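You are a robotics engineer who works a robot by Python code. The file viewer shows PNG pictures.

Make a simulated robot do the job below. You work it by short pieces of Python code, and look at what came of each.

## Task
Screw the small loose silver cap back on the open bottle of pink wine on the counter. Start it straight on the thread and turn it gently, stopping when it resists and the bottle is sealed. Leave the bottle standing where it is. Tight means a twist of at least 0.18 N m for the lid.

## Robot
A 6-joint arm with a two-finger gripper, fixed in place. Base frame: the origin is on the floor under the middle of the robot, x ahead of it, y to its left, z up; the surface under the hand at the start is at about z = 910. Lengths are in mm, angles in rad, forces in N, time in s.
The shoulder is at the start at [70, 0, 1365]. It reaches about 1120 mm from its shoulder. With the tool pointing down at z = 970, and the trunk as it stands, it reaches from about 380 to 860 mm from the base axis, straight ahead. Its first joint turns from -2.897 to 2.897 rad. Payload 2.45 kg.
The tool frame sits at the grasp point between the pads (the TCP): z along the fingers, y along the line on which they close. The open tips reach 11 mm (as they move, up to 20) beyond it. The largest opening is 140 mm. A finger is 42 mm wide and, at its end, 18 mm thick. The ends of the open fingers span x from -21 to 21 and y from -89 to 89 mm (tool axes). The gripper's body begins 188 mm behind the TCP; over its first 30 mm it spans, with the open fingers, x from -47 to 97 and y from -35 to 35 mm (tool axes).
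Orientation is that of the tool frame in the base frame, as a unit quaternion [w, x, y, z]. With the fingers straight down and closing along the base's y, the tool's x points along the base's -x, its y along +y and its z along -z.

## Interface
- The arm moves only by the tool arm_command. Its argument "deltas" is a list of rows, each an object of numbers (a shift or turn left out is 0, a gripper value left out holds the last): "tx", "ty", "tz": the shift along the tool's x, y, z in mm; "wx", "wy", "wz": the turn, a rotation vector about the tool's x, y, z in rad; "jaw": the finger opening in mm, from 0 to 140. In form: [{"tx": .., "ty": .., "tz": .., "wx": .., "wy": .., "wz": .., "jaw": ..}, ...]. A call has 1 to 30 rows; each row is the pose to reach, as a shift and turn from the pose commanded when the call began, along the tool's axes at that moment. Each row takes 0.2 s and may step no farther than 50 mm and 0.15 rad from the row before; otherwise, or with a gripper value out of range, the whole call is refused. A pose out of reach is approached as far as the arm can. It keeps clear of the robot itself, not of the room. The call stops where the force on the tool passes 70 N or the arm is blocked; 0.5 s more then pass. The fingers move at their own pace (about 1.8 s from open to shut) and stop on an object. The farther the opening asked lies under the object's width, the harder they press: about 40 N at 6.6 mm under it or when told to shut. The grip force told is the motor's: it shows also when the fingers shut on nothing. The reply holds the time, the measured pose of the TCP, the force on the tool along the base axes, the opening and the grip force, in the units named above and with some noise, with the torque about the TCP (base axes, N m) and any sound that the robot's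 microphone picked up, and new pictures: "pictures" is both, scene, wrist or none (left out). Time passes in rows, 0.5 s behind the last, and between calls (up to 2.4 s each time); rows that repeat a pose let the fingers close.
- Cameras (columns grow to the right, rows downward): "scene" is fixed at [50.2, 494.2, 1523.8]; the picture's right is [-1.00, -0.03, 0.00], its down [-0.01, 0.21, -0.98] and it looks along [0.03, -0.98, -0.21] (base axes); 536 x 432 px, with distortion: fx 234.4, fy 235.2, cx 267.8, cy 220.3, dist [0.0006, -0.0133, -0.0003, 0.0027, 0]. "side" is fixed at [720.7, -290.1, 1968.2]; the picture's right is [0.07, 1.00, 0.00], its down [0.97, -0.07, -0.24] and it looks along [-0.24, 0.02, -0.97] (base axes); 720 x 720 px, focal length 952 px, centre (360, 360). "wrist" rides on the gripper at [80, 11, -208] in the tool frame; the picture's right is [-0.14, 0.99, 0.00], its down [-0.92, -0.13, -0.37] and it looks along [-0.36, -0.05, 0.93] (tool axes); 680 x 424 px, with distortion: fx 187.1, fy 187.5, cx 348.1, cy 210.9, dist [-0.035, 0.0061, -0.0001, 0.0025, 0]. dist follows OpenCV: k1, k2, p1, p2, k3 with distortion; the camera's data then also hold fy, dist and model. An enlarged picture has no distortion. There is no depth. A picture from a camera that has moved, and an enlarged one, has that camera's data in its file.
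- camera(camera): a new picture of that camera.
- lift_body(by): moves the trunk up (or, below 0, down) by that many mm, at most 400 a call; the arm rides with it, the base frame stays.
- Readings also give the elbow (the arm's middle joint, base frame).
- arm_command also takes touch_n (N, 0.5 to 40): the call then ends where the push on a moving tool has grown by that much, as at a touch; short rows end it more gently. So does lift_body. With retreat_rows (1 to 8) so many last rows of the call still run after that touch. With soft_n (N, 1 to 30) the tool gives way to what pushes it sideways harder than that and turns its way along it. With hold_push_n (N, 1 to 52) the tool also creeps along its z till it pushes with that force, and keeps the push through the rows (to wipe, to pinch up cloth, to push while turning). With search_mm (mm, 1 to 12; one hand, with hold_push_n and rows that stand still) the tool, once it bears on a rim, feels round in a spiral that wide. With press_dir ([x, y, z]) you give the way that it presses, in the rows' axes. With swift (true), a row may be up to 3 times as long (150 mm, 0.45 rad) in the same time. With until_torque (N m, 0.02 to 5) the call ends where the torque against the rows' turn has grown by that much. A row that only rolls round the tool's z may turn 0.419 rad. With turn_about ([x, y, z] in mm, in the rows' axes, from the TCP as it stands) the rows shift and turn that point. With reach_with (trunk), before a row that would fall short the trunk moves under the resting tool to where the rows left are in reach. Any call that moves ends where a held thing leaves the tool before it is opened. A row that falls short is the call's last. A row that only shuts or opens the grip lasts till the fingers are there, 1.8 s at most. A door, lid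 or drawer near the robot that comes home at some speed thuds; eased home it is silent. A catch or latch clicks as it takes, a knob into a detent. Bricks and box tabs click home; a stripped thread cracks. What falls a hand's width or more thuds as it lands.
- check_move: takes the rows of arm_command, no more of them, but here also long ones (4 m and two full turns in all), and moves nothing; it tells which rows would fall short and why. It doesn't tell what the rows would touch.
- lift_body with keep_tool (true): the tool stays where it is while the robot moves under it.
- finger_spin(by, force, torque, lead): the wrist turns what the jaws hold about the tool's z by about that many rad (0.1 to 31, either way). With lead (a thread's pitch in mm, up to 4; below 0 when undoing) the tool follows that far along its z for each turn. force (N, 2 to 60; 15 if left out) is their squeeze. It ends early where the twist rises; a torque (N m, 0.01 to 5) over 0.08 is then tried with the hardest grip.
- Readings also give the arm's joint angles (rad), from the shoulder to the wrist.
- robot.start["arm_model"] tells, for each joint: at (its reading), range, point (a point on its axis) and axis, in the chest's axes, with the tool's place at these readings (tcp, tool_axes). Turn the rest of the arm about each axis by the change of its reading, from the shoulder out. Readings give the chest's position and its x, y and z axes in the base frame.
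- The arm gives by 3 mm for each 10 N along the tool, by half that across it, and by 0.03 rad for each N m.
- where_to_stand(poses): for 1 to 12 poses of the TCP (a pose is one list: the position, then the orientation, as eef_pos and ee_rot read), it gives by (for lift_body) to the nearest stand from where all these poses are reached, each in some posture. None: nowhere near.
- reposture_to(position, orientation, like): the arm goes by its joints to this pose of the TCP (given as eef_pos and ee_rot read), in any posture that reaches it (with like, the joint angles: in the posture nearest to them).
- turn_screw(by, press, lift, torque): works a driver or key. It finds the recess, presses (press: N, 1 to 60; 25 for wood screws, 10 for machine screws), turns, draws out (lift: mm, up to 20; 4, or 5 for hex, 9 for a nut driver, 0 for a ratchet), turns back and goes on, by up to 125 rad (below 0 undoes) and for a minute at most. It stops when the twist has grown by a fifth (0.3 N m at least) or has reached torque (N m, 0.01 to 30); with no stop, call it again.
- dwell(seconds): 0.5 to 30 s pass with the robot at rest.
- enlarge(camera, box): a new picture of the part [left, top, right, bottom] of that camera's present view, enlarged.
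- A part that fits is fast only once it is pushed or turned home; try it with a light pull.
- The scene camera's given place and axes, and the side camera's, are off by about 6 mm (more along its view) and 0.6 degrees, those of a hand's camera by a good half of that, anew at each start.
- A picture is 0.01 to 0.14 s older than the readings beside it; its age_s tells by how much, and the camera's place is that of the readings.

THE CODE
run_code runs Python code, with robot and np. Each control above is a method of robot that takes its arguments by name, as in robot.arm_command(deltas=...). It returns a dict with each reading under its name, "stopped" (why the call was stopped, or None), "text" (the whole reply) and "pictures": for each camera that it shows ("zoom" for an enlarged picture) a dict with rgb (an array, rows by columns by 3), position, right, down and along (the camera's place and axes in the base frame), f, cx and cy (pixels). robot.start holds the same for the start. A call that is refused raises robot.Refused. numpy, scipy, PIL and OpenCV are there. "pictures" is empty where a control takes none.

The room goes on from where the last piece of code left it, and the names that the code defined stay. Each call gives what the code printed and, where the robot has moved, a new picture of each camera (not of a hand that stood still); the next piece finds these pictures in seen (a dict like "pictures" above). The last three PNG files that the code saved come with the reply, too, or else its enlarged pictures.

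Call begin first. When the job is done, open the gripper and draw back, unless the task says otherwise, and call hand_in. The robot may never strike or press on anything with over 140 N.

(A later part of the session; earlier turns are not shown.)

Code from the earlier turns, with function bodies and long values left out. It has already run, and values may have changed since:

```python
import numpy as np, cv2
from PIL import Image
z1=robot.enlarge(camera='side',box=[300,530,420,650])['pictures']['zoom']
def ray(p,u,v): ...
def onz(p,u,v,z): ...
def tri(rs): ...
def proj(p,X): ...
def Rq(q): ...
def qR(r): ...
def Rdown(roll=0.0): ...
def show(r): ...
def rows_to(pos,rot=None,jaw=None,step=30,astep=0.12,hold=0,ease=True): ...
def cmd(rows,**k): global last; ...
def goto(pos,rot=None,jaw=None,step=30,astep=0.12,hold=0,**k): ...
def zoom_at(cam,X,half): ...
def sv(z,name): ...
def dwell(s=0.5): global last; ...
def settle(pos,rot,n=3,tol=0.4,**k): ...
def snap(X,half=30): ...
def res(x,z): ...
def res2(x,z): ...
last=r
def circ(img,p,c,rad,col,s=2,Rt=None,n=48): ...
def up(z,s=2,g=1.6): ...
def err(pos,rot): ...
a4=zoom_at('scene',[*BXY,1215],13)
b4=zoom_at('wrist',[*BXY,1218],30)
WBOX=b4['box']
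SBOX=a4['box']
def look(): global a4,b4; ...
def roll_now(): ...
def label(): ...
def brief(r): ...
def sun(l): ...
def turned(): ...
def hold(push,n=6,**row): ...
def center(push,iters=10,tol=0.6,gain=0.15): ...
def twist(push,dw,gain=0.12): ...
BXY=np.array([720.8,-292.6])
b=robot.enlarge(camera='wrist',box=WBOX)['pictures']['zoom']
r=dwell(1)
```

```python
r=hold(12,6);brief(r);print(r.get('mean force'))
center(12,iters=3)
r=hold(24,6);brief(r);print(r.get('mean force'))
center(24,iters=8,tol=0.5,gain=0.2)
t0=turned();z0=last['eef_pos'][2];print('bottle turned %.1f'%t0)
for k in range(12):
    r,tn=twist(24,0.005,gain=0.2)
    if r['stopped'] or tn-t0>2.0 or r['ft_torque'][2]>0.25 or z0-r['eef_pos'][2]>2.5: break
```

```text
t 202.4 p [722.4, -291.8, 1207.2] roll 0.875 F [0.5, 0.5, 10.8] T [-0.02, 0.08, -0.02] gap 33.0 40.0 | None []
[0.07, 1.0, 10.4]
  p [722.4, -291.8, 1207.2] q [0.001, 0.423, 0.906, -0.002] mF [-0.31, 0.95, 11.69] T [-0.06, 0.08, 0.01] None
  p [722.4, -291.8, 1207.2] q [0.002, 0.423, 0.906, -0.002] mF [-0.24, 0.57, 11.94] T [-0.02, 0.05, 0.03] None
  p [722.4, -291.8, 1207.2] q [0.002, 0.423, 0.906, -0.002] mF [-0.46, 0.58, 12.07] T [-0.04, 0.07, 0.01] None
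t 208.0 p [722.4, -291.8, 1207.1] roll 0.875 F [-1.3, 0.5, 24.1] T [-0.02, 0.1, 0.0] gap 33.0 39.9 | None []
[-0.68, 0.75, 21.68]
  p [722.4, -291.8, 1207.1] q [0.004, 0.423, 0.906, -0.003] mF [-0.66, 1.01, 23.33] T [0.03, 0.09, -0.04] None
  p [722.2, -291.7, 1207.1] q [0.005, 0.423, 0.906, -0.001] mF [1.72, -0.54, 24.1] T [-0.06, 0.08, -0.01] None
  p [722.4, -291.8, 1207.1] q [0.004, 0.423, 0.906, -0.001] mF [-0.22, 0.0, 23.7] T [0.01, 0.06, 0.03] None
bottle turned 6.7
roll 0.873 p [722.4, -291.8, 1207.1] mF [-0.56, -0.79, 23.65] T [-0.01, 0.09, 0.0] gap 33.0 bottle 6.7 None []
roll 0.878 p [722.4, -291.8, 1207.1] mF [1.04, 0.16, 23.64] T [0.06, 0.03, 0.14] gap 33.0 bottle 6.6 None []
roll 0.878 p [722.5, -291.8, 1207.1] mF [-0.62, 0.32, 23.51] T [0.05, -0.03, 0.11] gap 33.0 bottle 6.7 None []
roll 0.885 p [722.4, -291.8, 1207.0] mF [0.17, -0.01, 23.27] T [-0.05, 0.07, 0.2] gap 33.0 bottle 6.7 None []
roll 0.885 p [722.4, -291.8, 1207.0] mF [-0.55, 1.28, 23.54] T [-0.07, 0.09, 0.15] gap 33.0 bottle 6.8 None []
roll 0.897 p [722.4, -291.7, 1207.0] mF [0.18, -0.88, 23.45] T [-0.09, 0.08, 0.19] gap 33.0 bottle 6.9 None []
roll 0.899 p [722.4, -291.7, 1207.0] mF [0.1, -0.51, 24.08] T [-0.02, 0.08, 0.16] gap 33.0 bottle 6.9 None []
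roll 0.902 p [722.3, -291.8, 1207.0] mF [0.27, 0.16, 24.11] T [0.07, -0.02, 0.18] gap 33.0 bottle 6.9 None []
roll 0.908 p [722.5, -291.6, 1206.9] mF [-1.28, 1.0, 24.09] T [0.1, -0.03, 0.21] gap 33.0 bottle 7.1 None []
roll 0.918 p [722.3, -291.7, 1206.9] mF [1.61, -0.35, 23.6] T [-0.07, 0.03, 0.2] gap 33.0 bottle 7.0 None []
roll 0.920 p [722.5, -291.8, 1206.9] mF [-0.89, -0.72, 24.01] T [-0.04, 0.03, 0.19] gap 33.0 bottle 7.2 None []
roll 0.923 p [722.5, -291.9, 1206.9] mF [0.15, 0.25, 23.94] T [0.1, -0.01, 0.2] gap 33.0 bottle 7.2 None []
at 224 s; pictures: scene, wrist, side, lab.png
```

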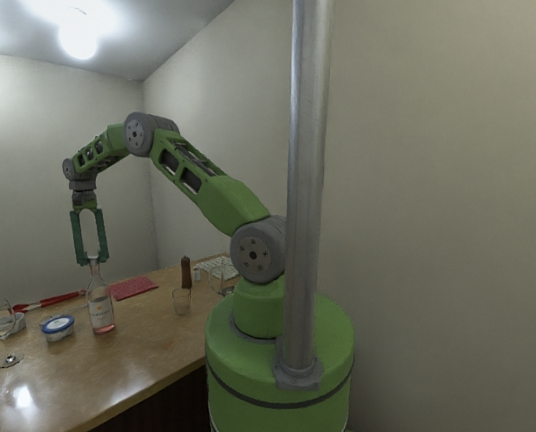

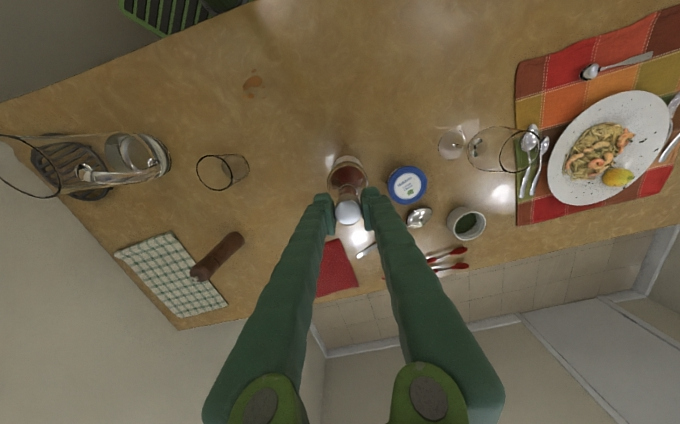

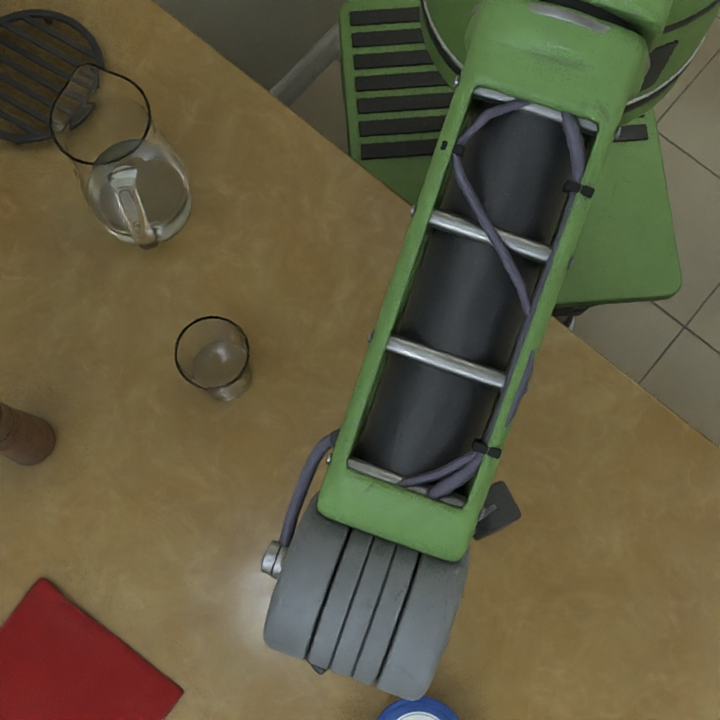

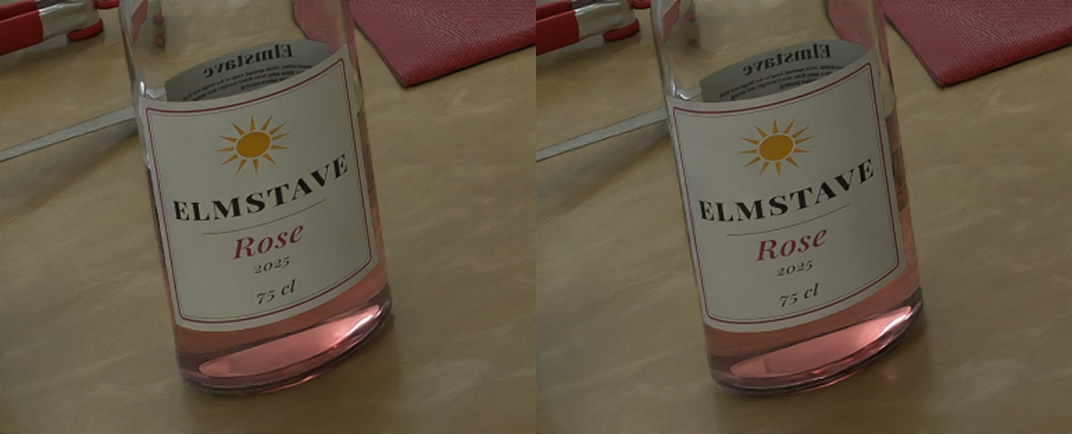

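```python
t0=turned();Ts=[]
for k in range(20):
    r,tn=twist(24,0.006,gain=0.08)
    Ts.append(r['ft_torque'][2])
    if r['stopped'] or tn-t0>3.0 or (len(Ts)>=3 and np.mean(Ts[-3:])>0.26) or Ts[-1]>0.31 or z0-r['eef_pos'][2]>2.5: break
look()
```

```text
roll 0.936 p [722.3, -291.8, 1206.9] mF [-0.02, 0.72, 24.64] T [0.14, -0.07, 0.17] gap 33.0 bottle 7.2 None []
roll 0.938 p [722.5, -292.0, 1206.9] mF [0.01, 0.74, 24.23] T [-0.02, 0.02, 0.21] gap 33.0 bottle 7.3 None []
roll 0.938 p [722.5, -291.9, 1206.9] mF [-0.89, 0.74, 24.02] T [-0.01, 0.05, 0.13] gap 33.0 bottle 7.4 None []
roll 0.950 p [722.4, -291.9, 1206.8] mF [-0.56, 0.48, 24.36] T [0.02, 0.07, 0.19] gap 33.0 bottle 7.5 None []
roll 0.951 p [722.4, -291.7, 1206.8] mF [0.42, -0.53, 24.48] T [-0.04, 0.06, 0.22] gap 33.0 bottle 7.6 None []
roll 0.962 p [722.3, -291.9, 1206.8] mF [0.11, -0.5, 24.47] T [-0.01, 0.01, 0.17] gap 33.0 bottle 7.6 None []
roll 0.966 p [722.3, -291.8, 1206.8] mF [0.01, -0.13, 24.41] T [0.04, -0.02, 0.21] gap 33.0 bottle 7.6 None []
roll 0.974 p [722.2, -291.9, 1206.7] mF [0.18, 0.0, 24.28] T [-0.04, 0.04, 0.2] gap 33.0 bottle 7.6 None []
roll 0.976 p [722.2, -291.9, 1206.7] mF [0.71, 0.22, 24.12] T [0.02, 0.03, 0.19] gap 33.0 bottle 7.7 None []
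roll 0.979 p [722.4, -291.7, 1206.7] mF [-0.1, -0.49, 24.56] T [0.03, -0.01, 0.2] gap 33.0 bottle 7.9 None []
roll 0.990 p [722.4, -291.8, 1206.7] mF [-0.74, -0.43, 23.91] T [-0.04, 0.02, 0.21] gap 33.0 bottle 8.0 None []
roll 1.000 p [722.4, -291.7, 1206.7] mF [0.18, -0.17, 23.84] T [0.06, -0.06, 0.26] gap 33.0 bottle 8.1 None []
roll 1.002 p [722.4, -291.7, 1206.7] mF [0.31, -0.13, 24.12] T [0.01, -0.06, 0.19] gap 33.0 bottle 8.1 None []
roll 1.011 p [722.3, -292.2, 1206.8] mF [-0.02, -0.66, 24.2] T [0.0, 0.0, 0.19] gap 33.0 bottle 8.2 None []
roll 1.012 p [722.3, -292.2, 1206.8] mF [-0.15, 0.0, 24.53] T [0.06, -0.04, 0.23] gap 33.0 bottle 8.4 None []
roll 1.016 p [722.1, -292.2, 1206.8] mF [-0.81, -0.17, 24.08] T [0.01, -0.02, 0.17] gap 33.0 bottle 8.4 None []
roll 1.025 p [722.3, -292.4, 1206.8] mF [-0.28, 0.42, 23.95] T [0.04, 0.01, 0.25] gap 33.0 bottle 8.5 None []
roll 1.028 p [722.2, -292.3, 1206.7] mF [0.54, -0.89, 23.73] T [0.06, 0.05, 0.17] gap 33.0 bottle 8.6 None []
roll 1.037 p [722.2, -292.4, 1206.7] mF [0.36, 0.84, 23.65] T [0.04, -0.02, 0.23] gap 33.0 bottle 8.6 None []
roll 1.046 p [722.2, -292.4, 1206.7] mF [-0.78, 0.83, 23.14] T [0.01, 0.01, 0.23] gap 33.0 bottle 8.7 None []
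at 245 s; pictures: scene, wrist, side, lab.png, a.png, b.png
```

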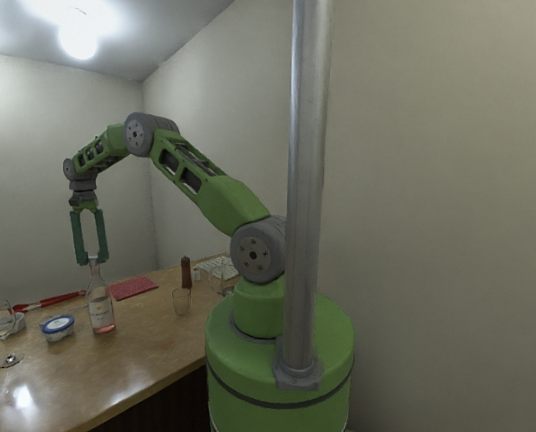

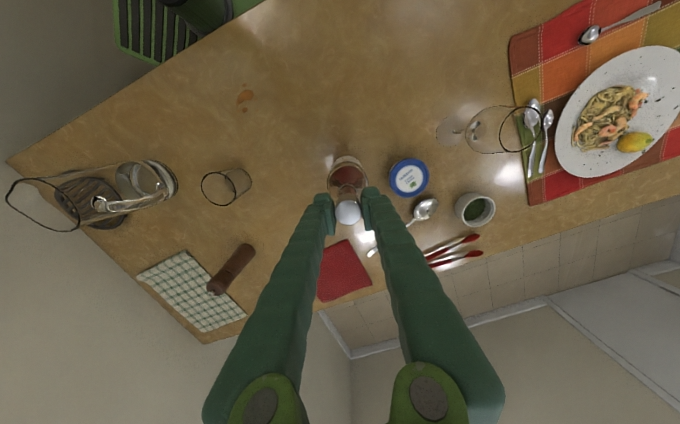

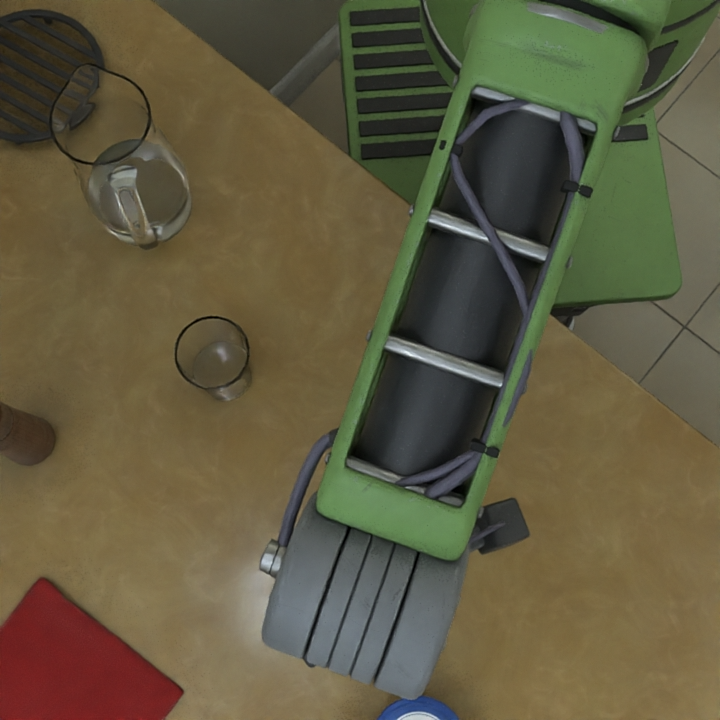

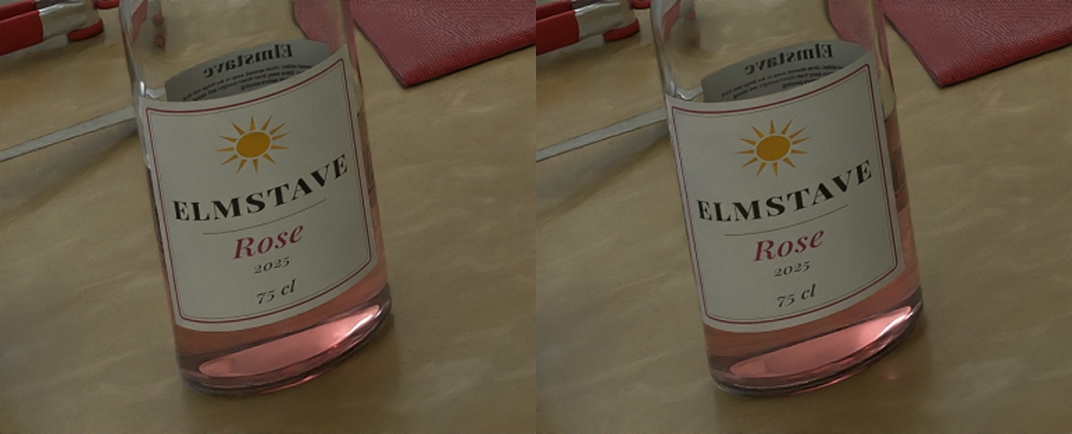

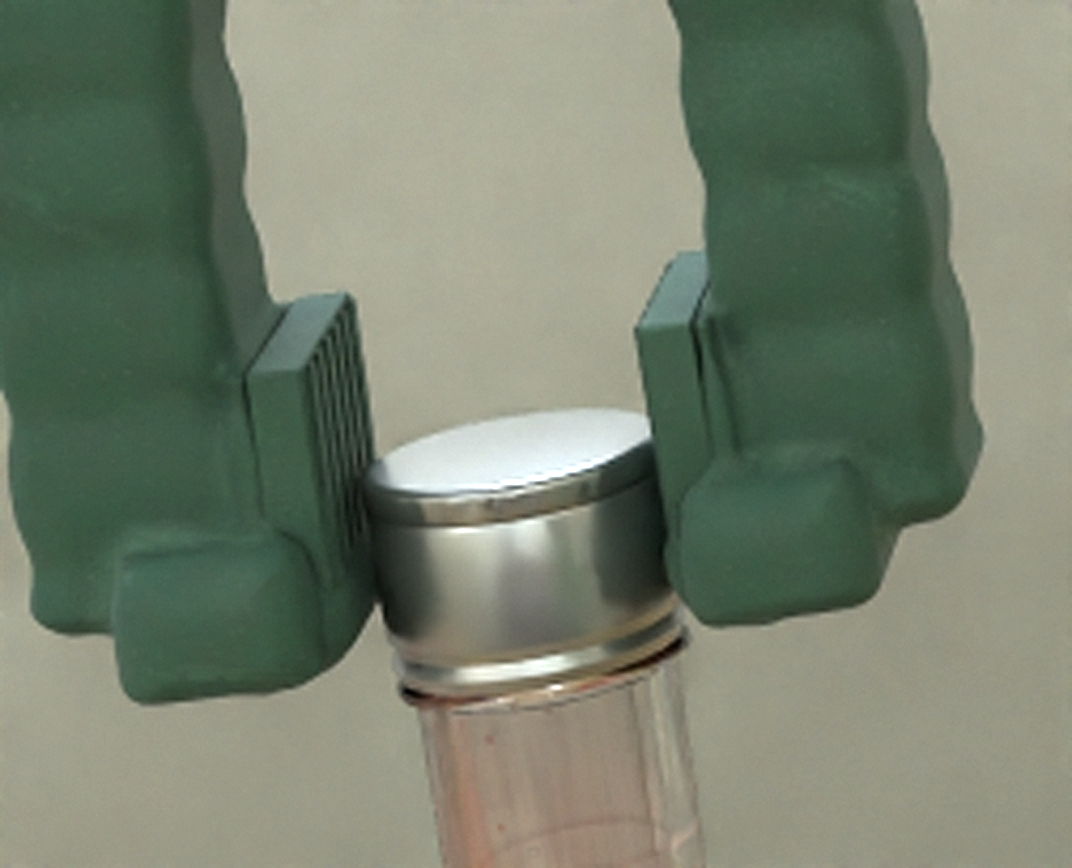

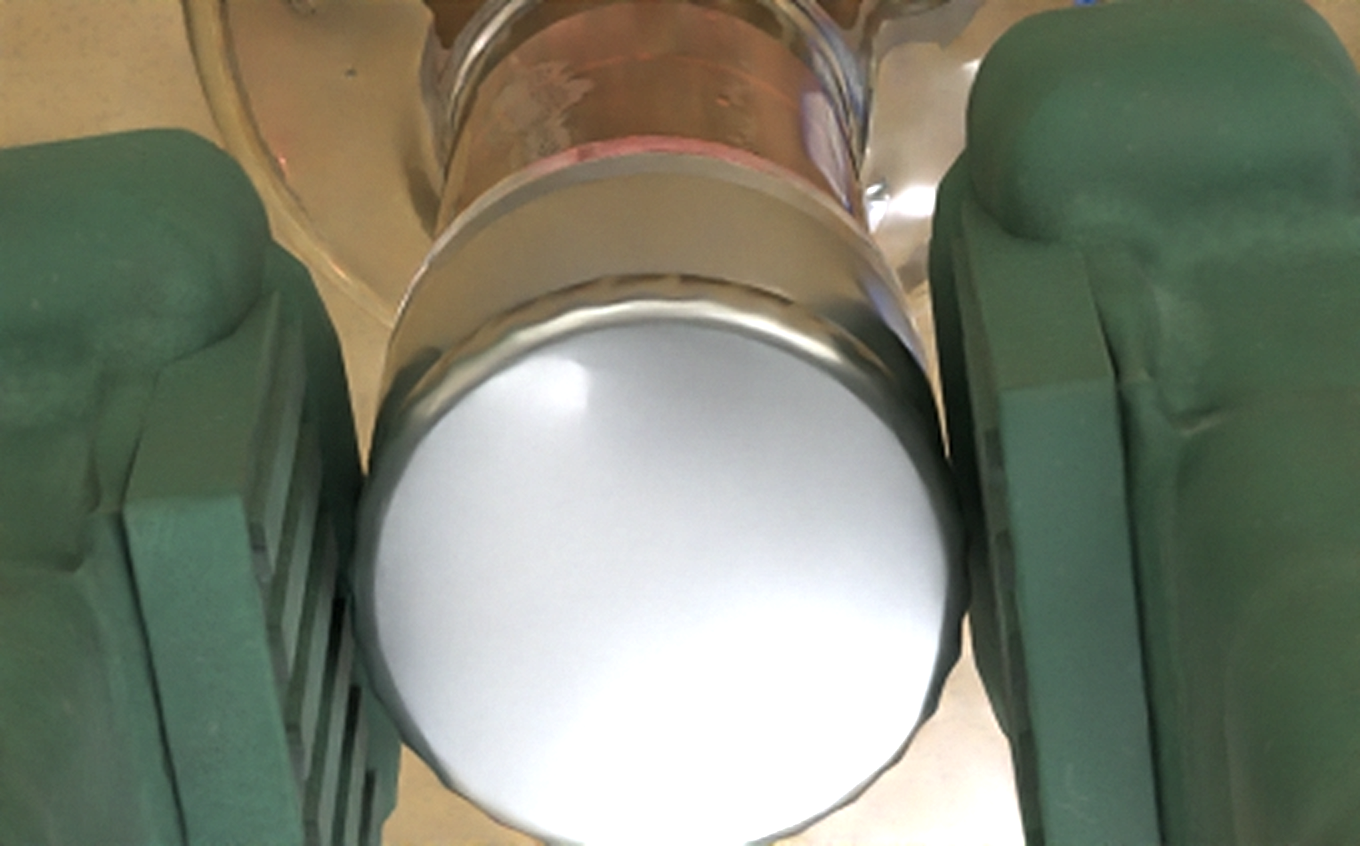

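```python
t0=turned()
for k in range(5):
    F=np.array(last.get('mean force',last['contact_force']),float);F[2]=0
    d=Rq(last['ee_rot']).inv().apply(F*0.05)
    r=cmd([dict(tx=float(d[0]),ty=float(d[1]),wz=0.01*i) for i in range(1,7)],hold_push_n=24,until_torque=0.13);brief(r)
    tn=turned();print('   bottle %.1f'%tn)
    if r['stopped'] or tn-t0>4.0 or r['ft_torque'][2]>0.28 or z0-r['eef_pos'][2]>2.5: break
for i in range(4):
    r=dwell(0.5);print(r['ft_torque'],r.get('mean force'))
print('bottle %.1f'%turned())
look()
```

```text
t 246.3 p [722.1, -292.2, 1206.5] roll 1.101 F [-1.1, -0.9, 23.4] T [0.01, 0.05, 0.25] gap 33.0 40.3 | None []
   bottle 9.1
t 247.7 p [722.2, -292.4, 1206.3] roll 1.154 F [-1.3, 0.9, 24.7] T [-0.01, 0.05, 0.32] gap 33.0 40.1 | None []
   bottle 9.3
[0.0, 0.09, 0.33] [-1.02, 0.8, 25.1]
[-0.01, 0.04, 0.26] [-1.03, 0.54, 24.82]
[0.0, 0.06, 0.27] [-0.86, 0.75, 24.97]
[0.0, 0.03, 0.21] [-1.23, 0.71, 25.07]
bottle 9.6
at 250 s; pictures: scene, wrist, side, lab.png, a.png, b.png
```

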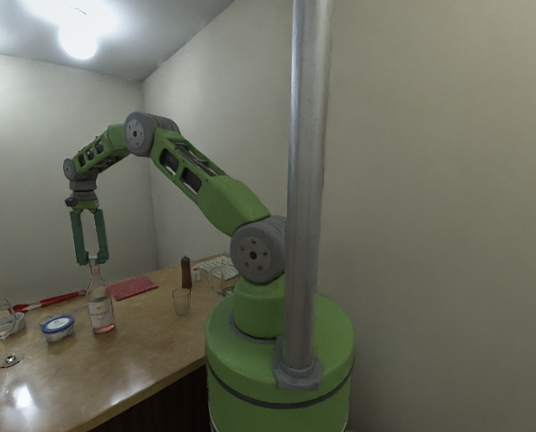

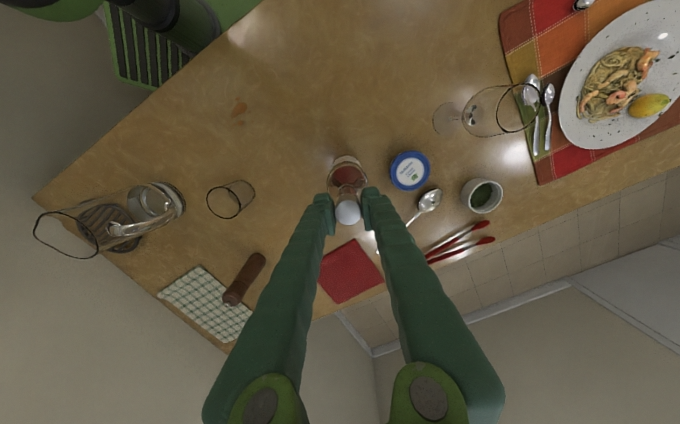

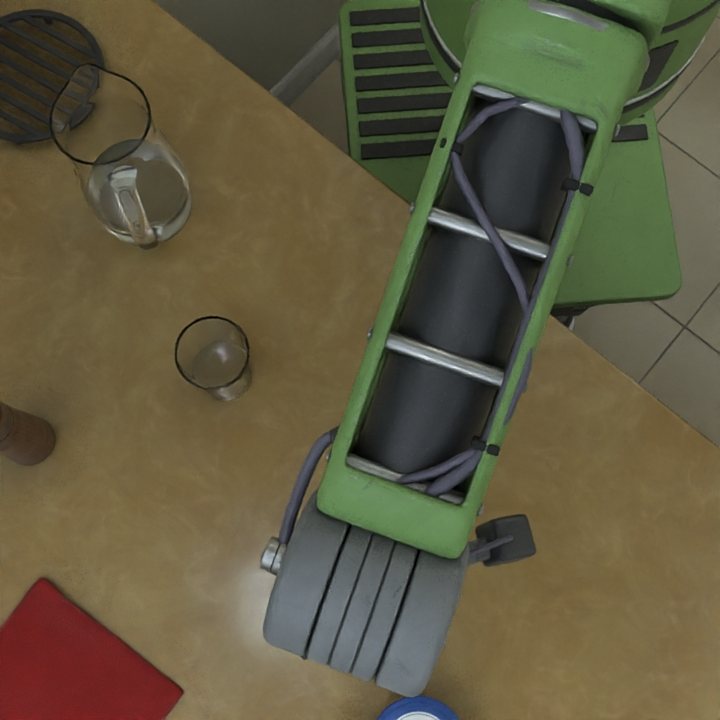

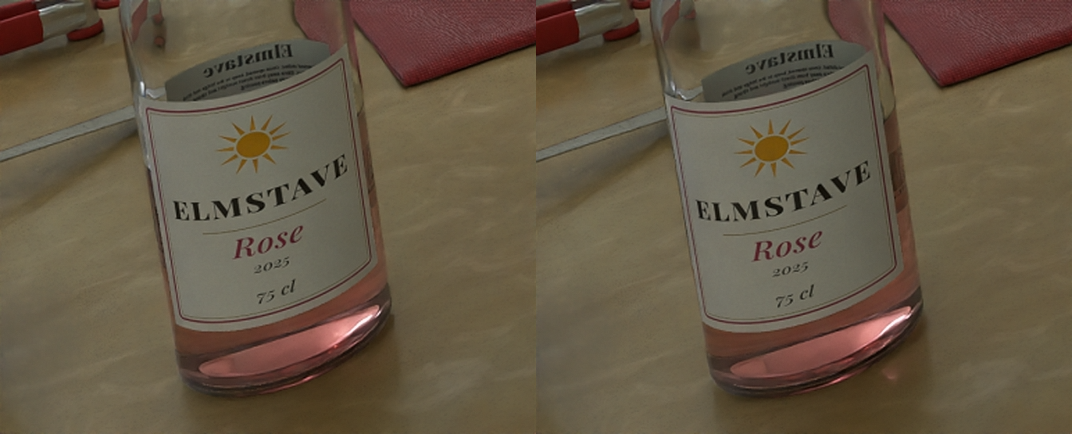

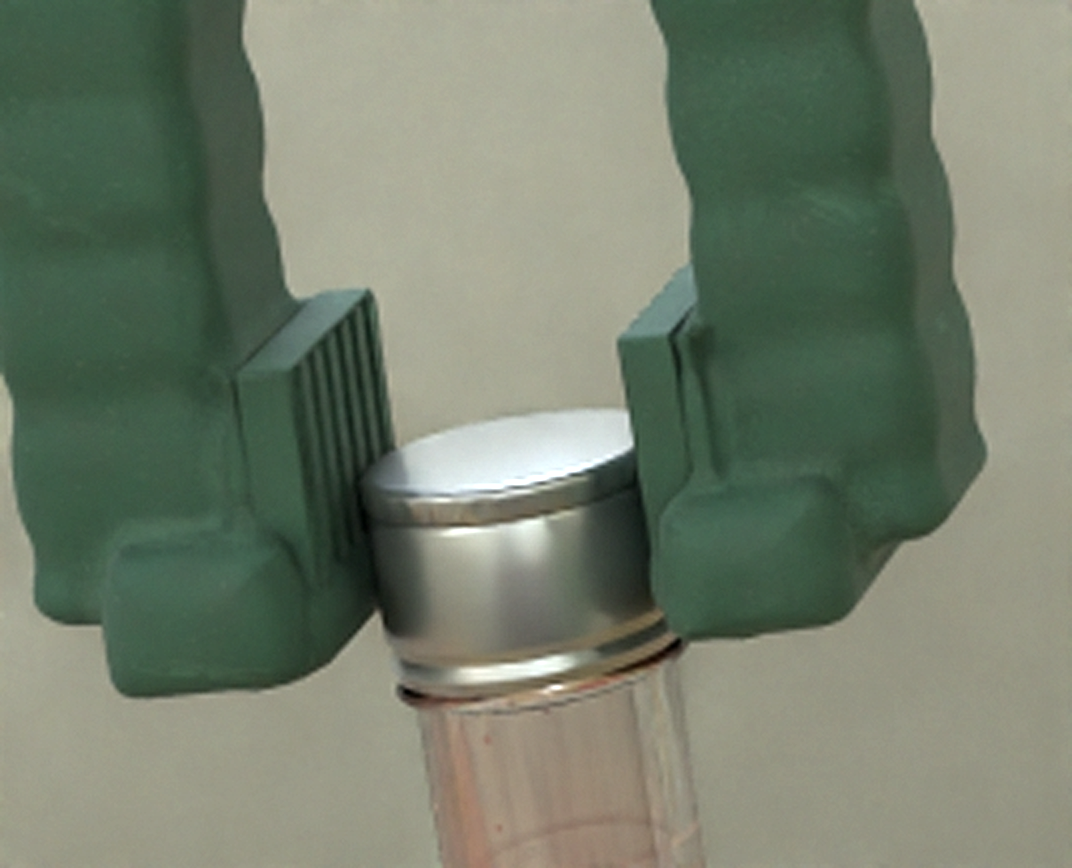

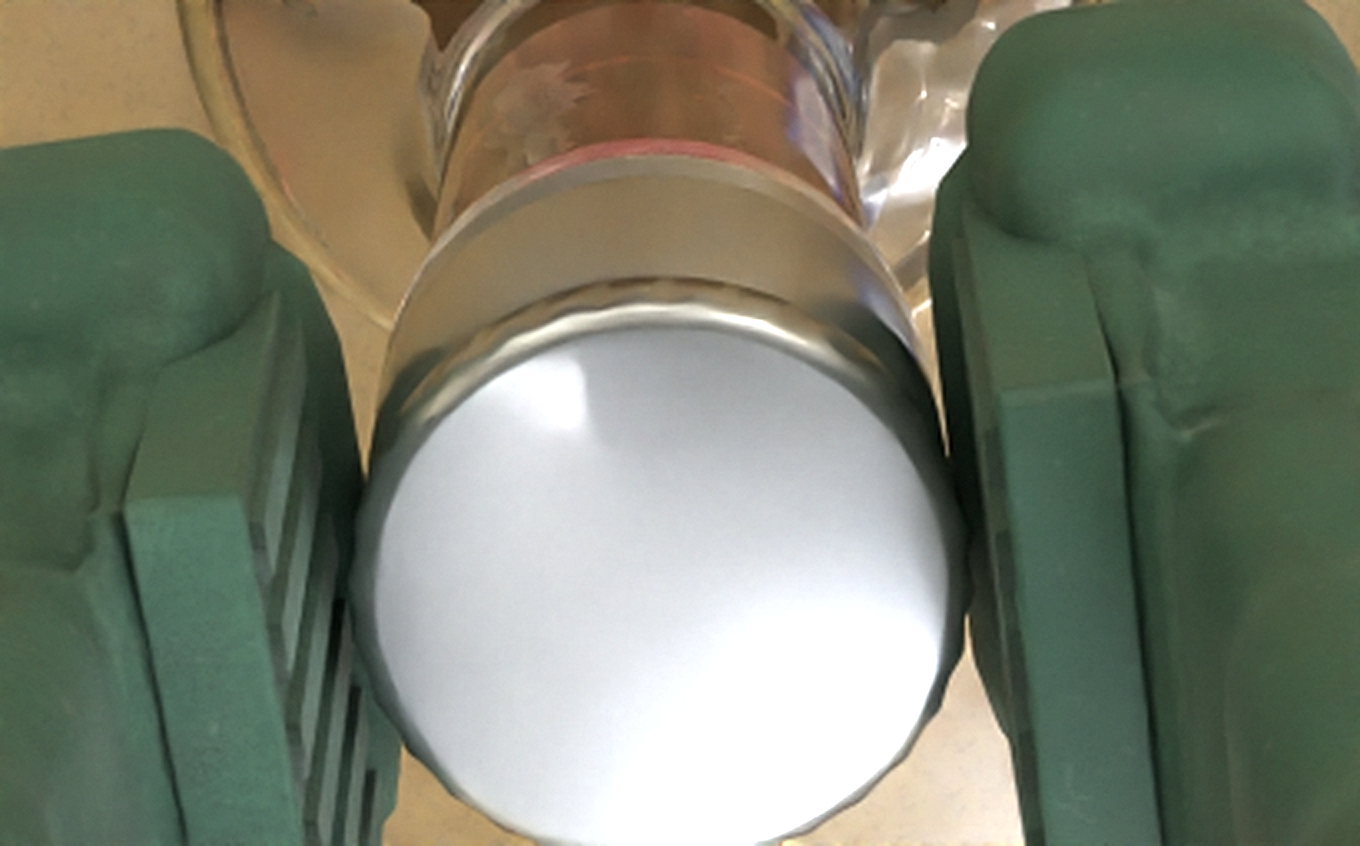

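```python
r=hold(14,5);brief(r)
r=hold(5,6);brief(r)
r=hold(1.5,6);brief(r)
r=cmd([dict(jaw=70)]*3);brief(r)
P=np.array(last['eef_pos'])
r=goto([P[0],P[1],1275],Rq(last['ee_rot']),step=10,touch_n=5);brief(r)
r=goto([620,-150,1340],Rdown(0.6),jaw=140,step=25,hold=1);brief(r)
r=dwell(2);brief(r)
print('bottle %.1f'%turned())
a5=robot.enlarge(camera='scene',box=SBOX)['pictures']['zoom'];Image.fromarray(up(a5)).save('a.png')
z6=robot.enlarge(camera='side',box=[300,530,420,650])['pictures']['zoom']
Image.fromarray(np.hstack([z1['rgb'],z6['rgb']])).save('top.png')
```

```text
t 251.1 p [722.1, -292.1, 1206.3] roll 1.163 F [1.6, -1.2, 14.4] T [0.08, -0.14, 0.19] gap 33.0 39.3 | None []
t 252.4 p [722.2, -292.0, 1206.3] roll 1.166 F [-0.1, -0.4, 3.9] T [0.04, -0.13, 0.02] gap 33.0 40.4 | None []
t 253.8 p [722.2, -292.3, 1206.3] roll 1.166 F [-0.5, 0.2, 1.7] T [0.04, -0.15, 0.04] gap 33.0 39.4 | None []
t 255.2 p [721.6, -292.2, 1205.1] roll 1.168 F [0.2, 0.2, -0.2] T [-0.01, 0.0, -0.01] gap 69.6 0.0 | None []
t 258.6 p [721.3, -293.3, 1275.4] roll 1.168 F [0.1, -0.1, 0.5] T [-0.03, 0.02, -0.03] gap 69.6 0.0 | None []
t 260.7 p [619.1, -149.0, 1338.0] roll 0.604 F [-0.2, -0.8, 0.1] T [0.01, 0.03, 0.0] gap 139.6 0.0 | None []
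t 262.7 p [618.7, -149.0, 1338.3] roll 0.605 F [-0.2, 0.5, 0.4] T [-0.04, 0.0, 0.01] gap 139.6 0.0 | None []
bottle 10.1
at 263 s; pictures: scene, wrist, side, lab.png, a.png, top.png
```

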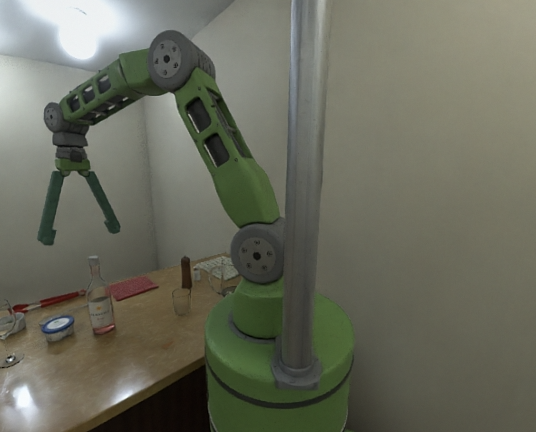

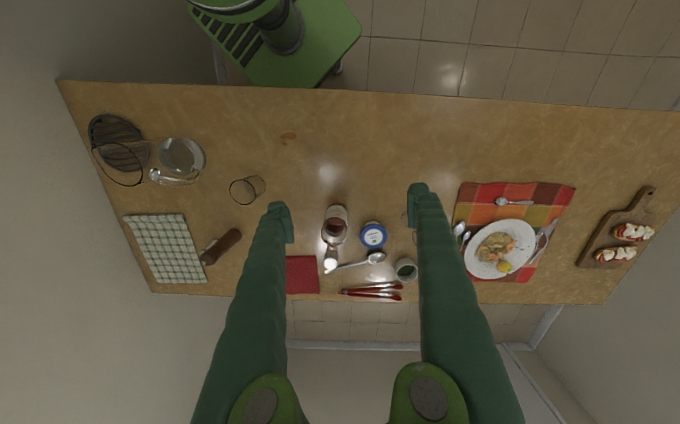

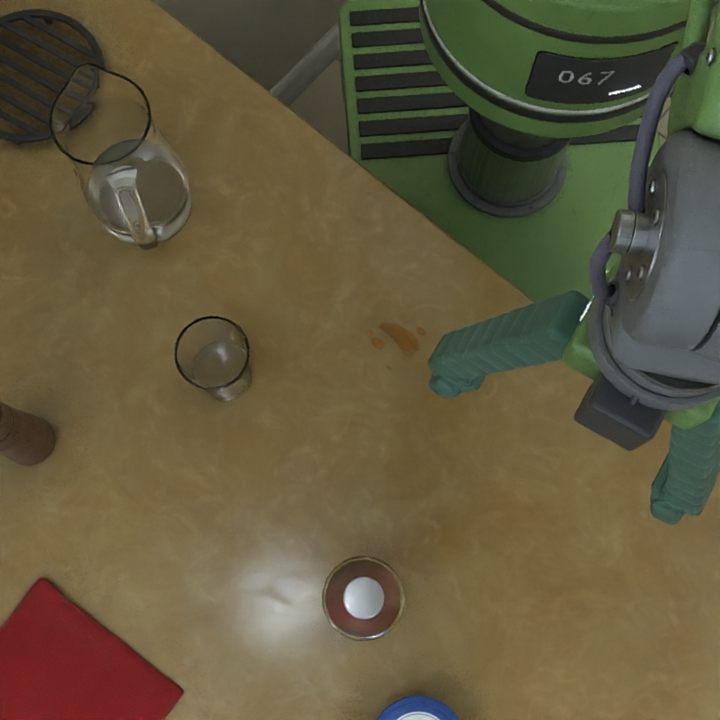

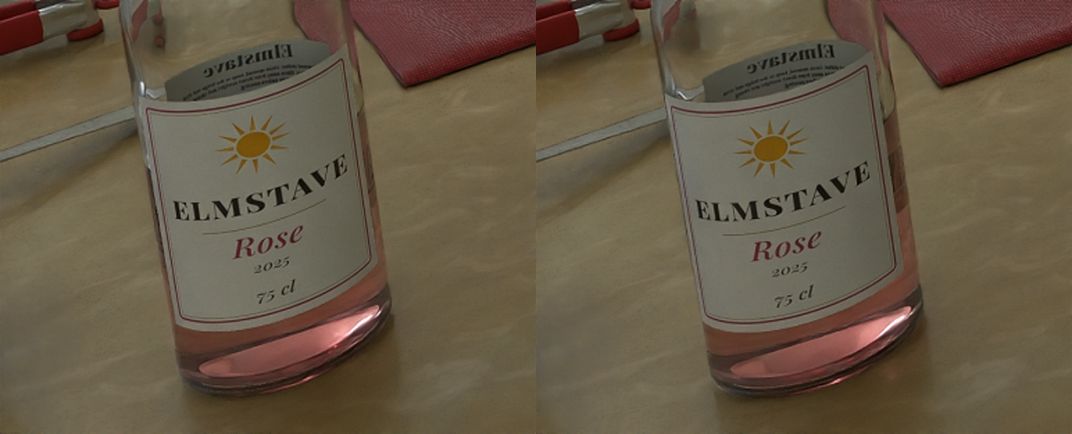

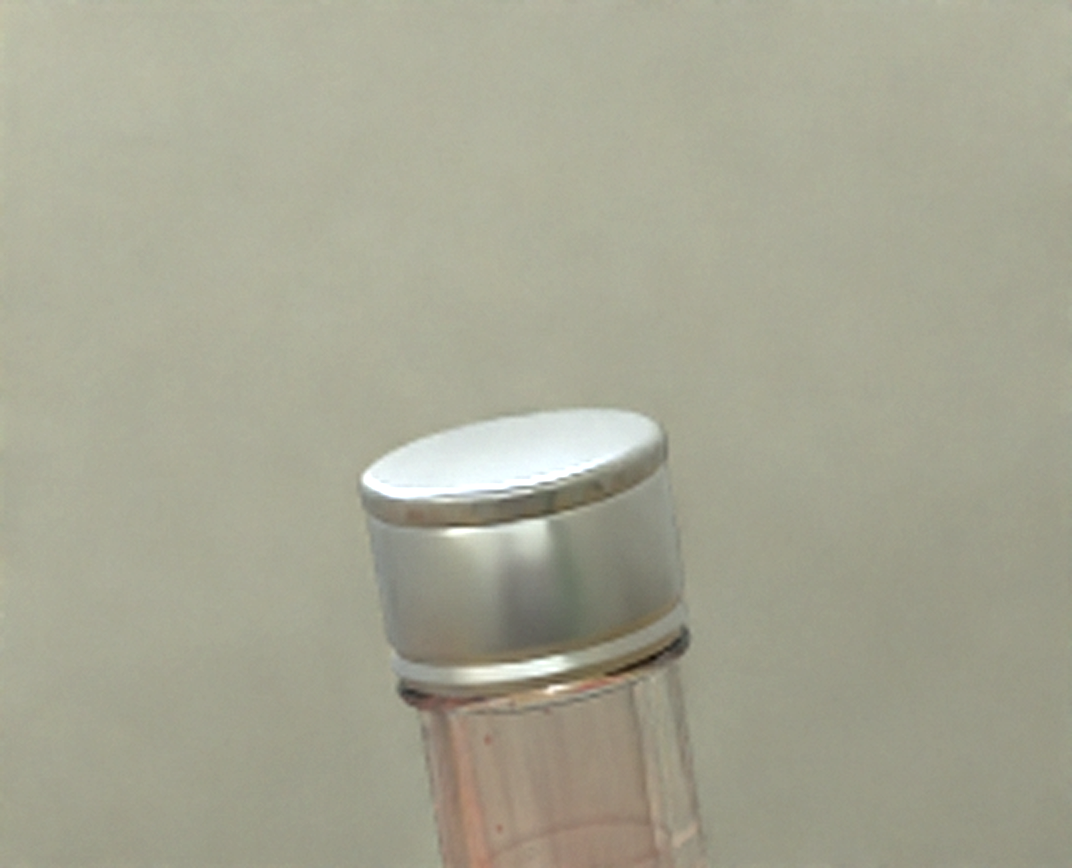

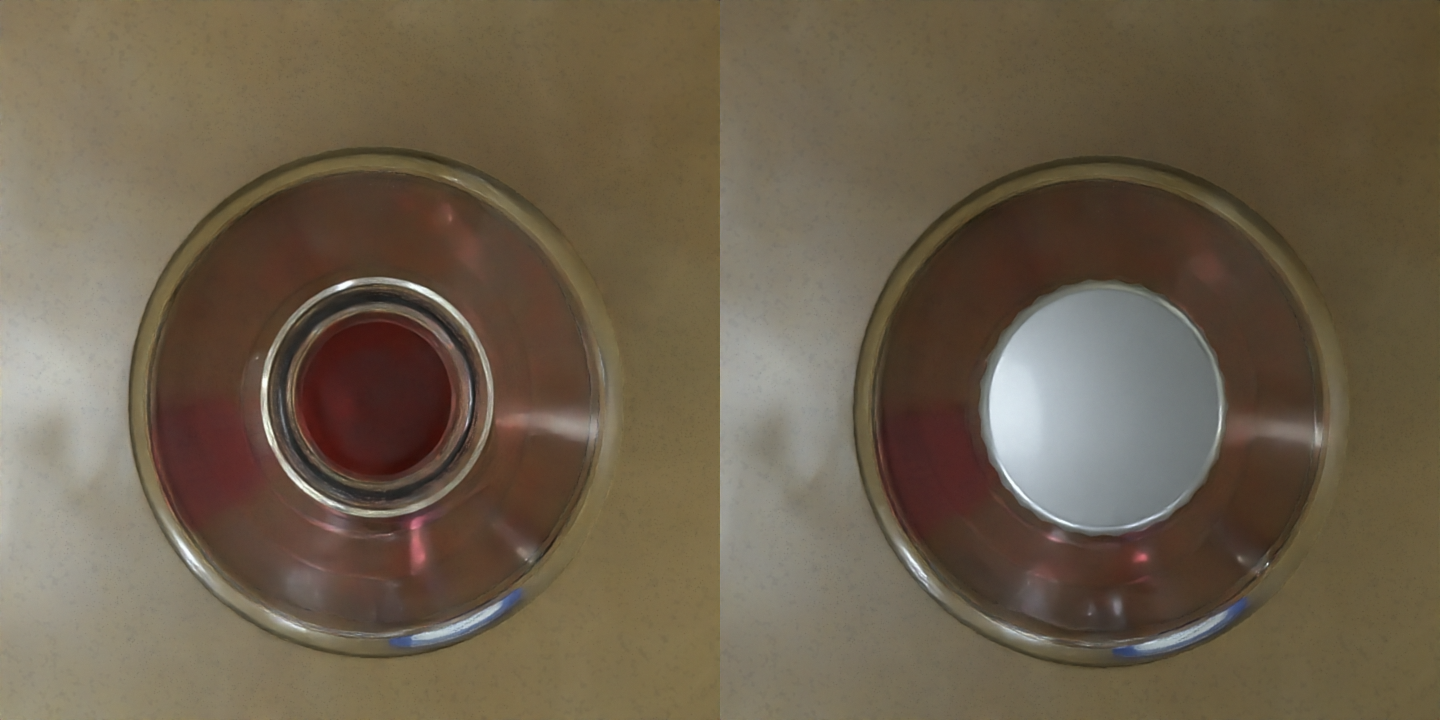

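Request:
hand_in()

```text
Handed in.
```

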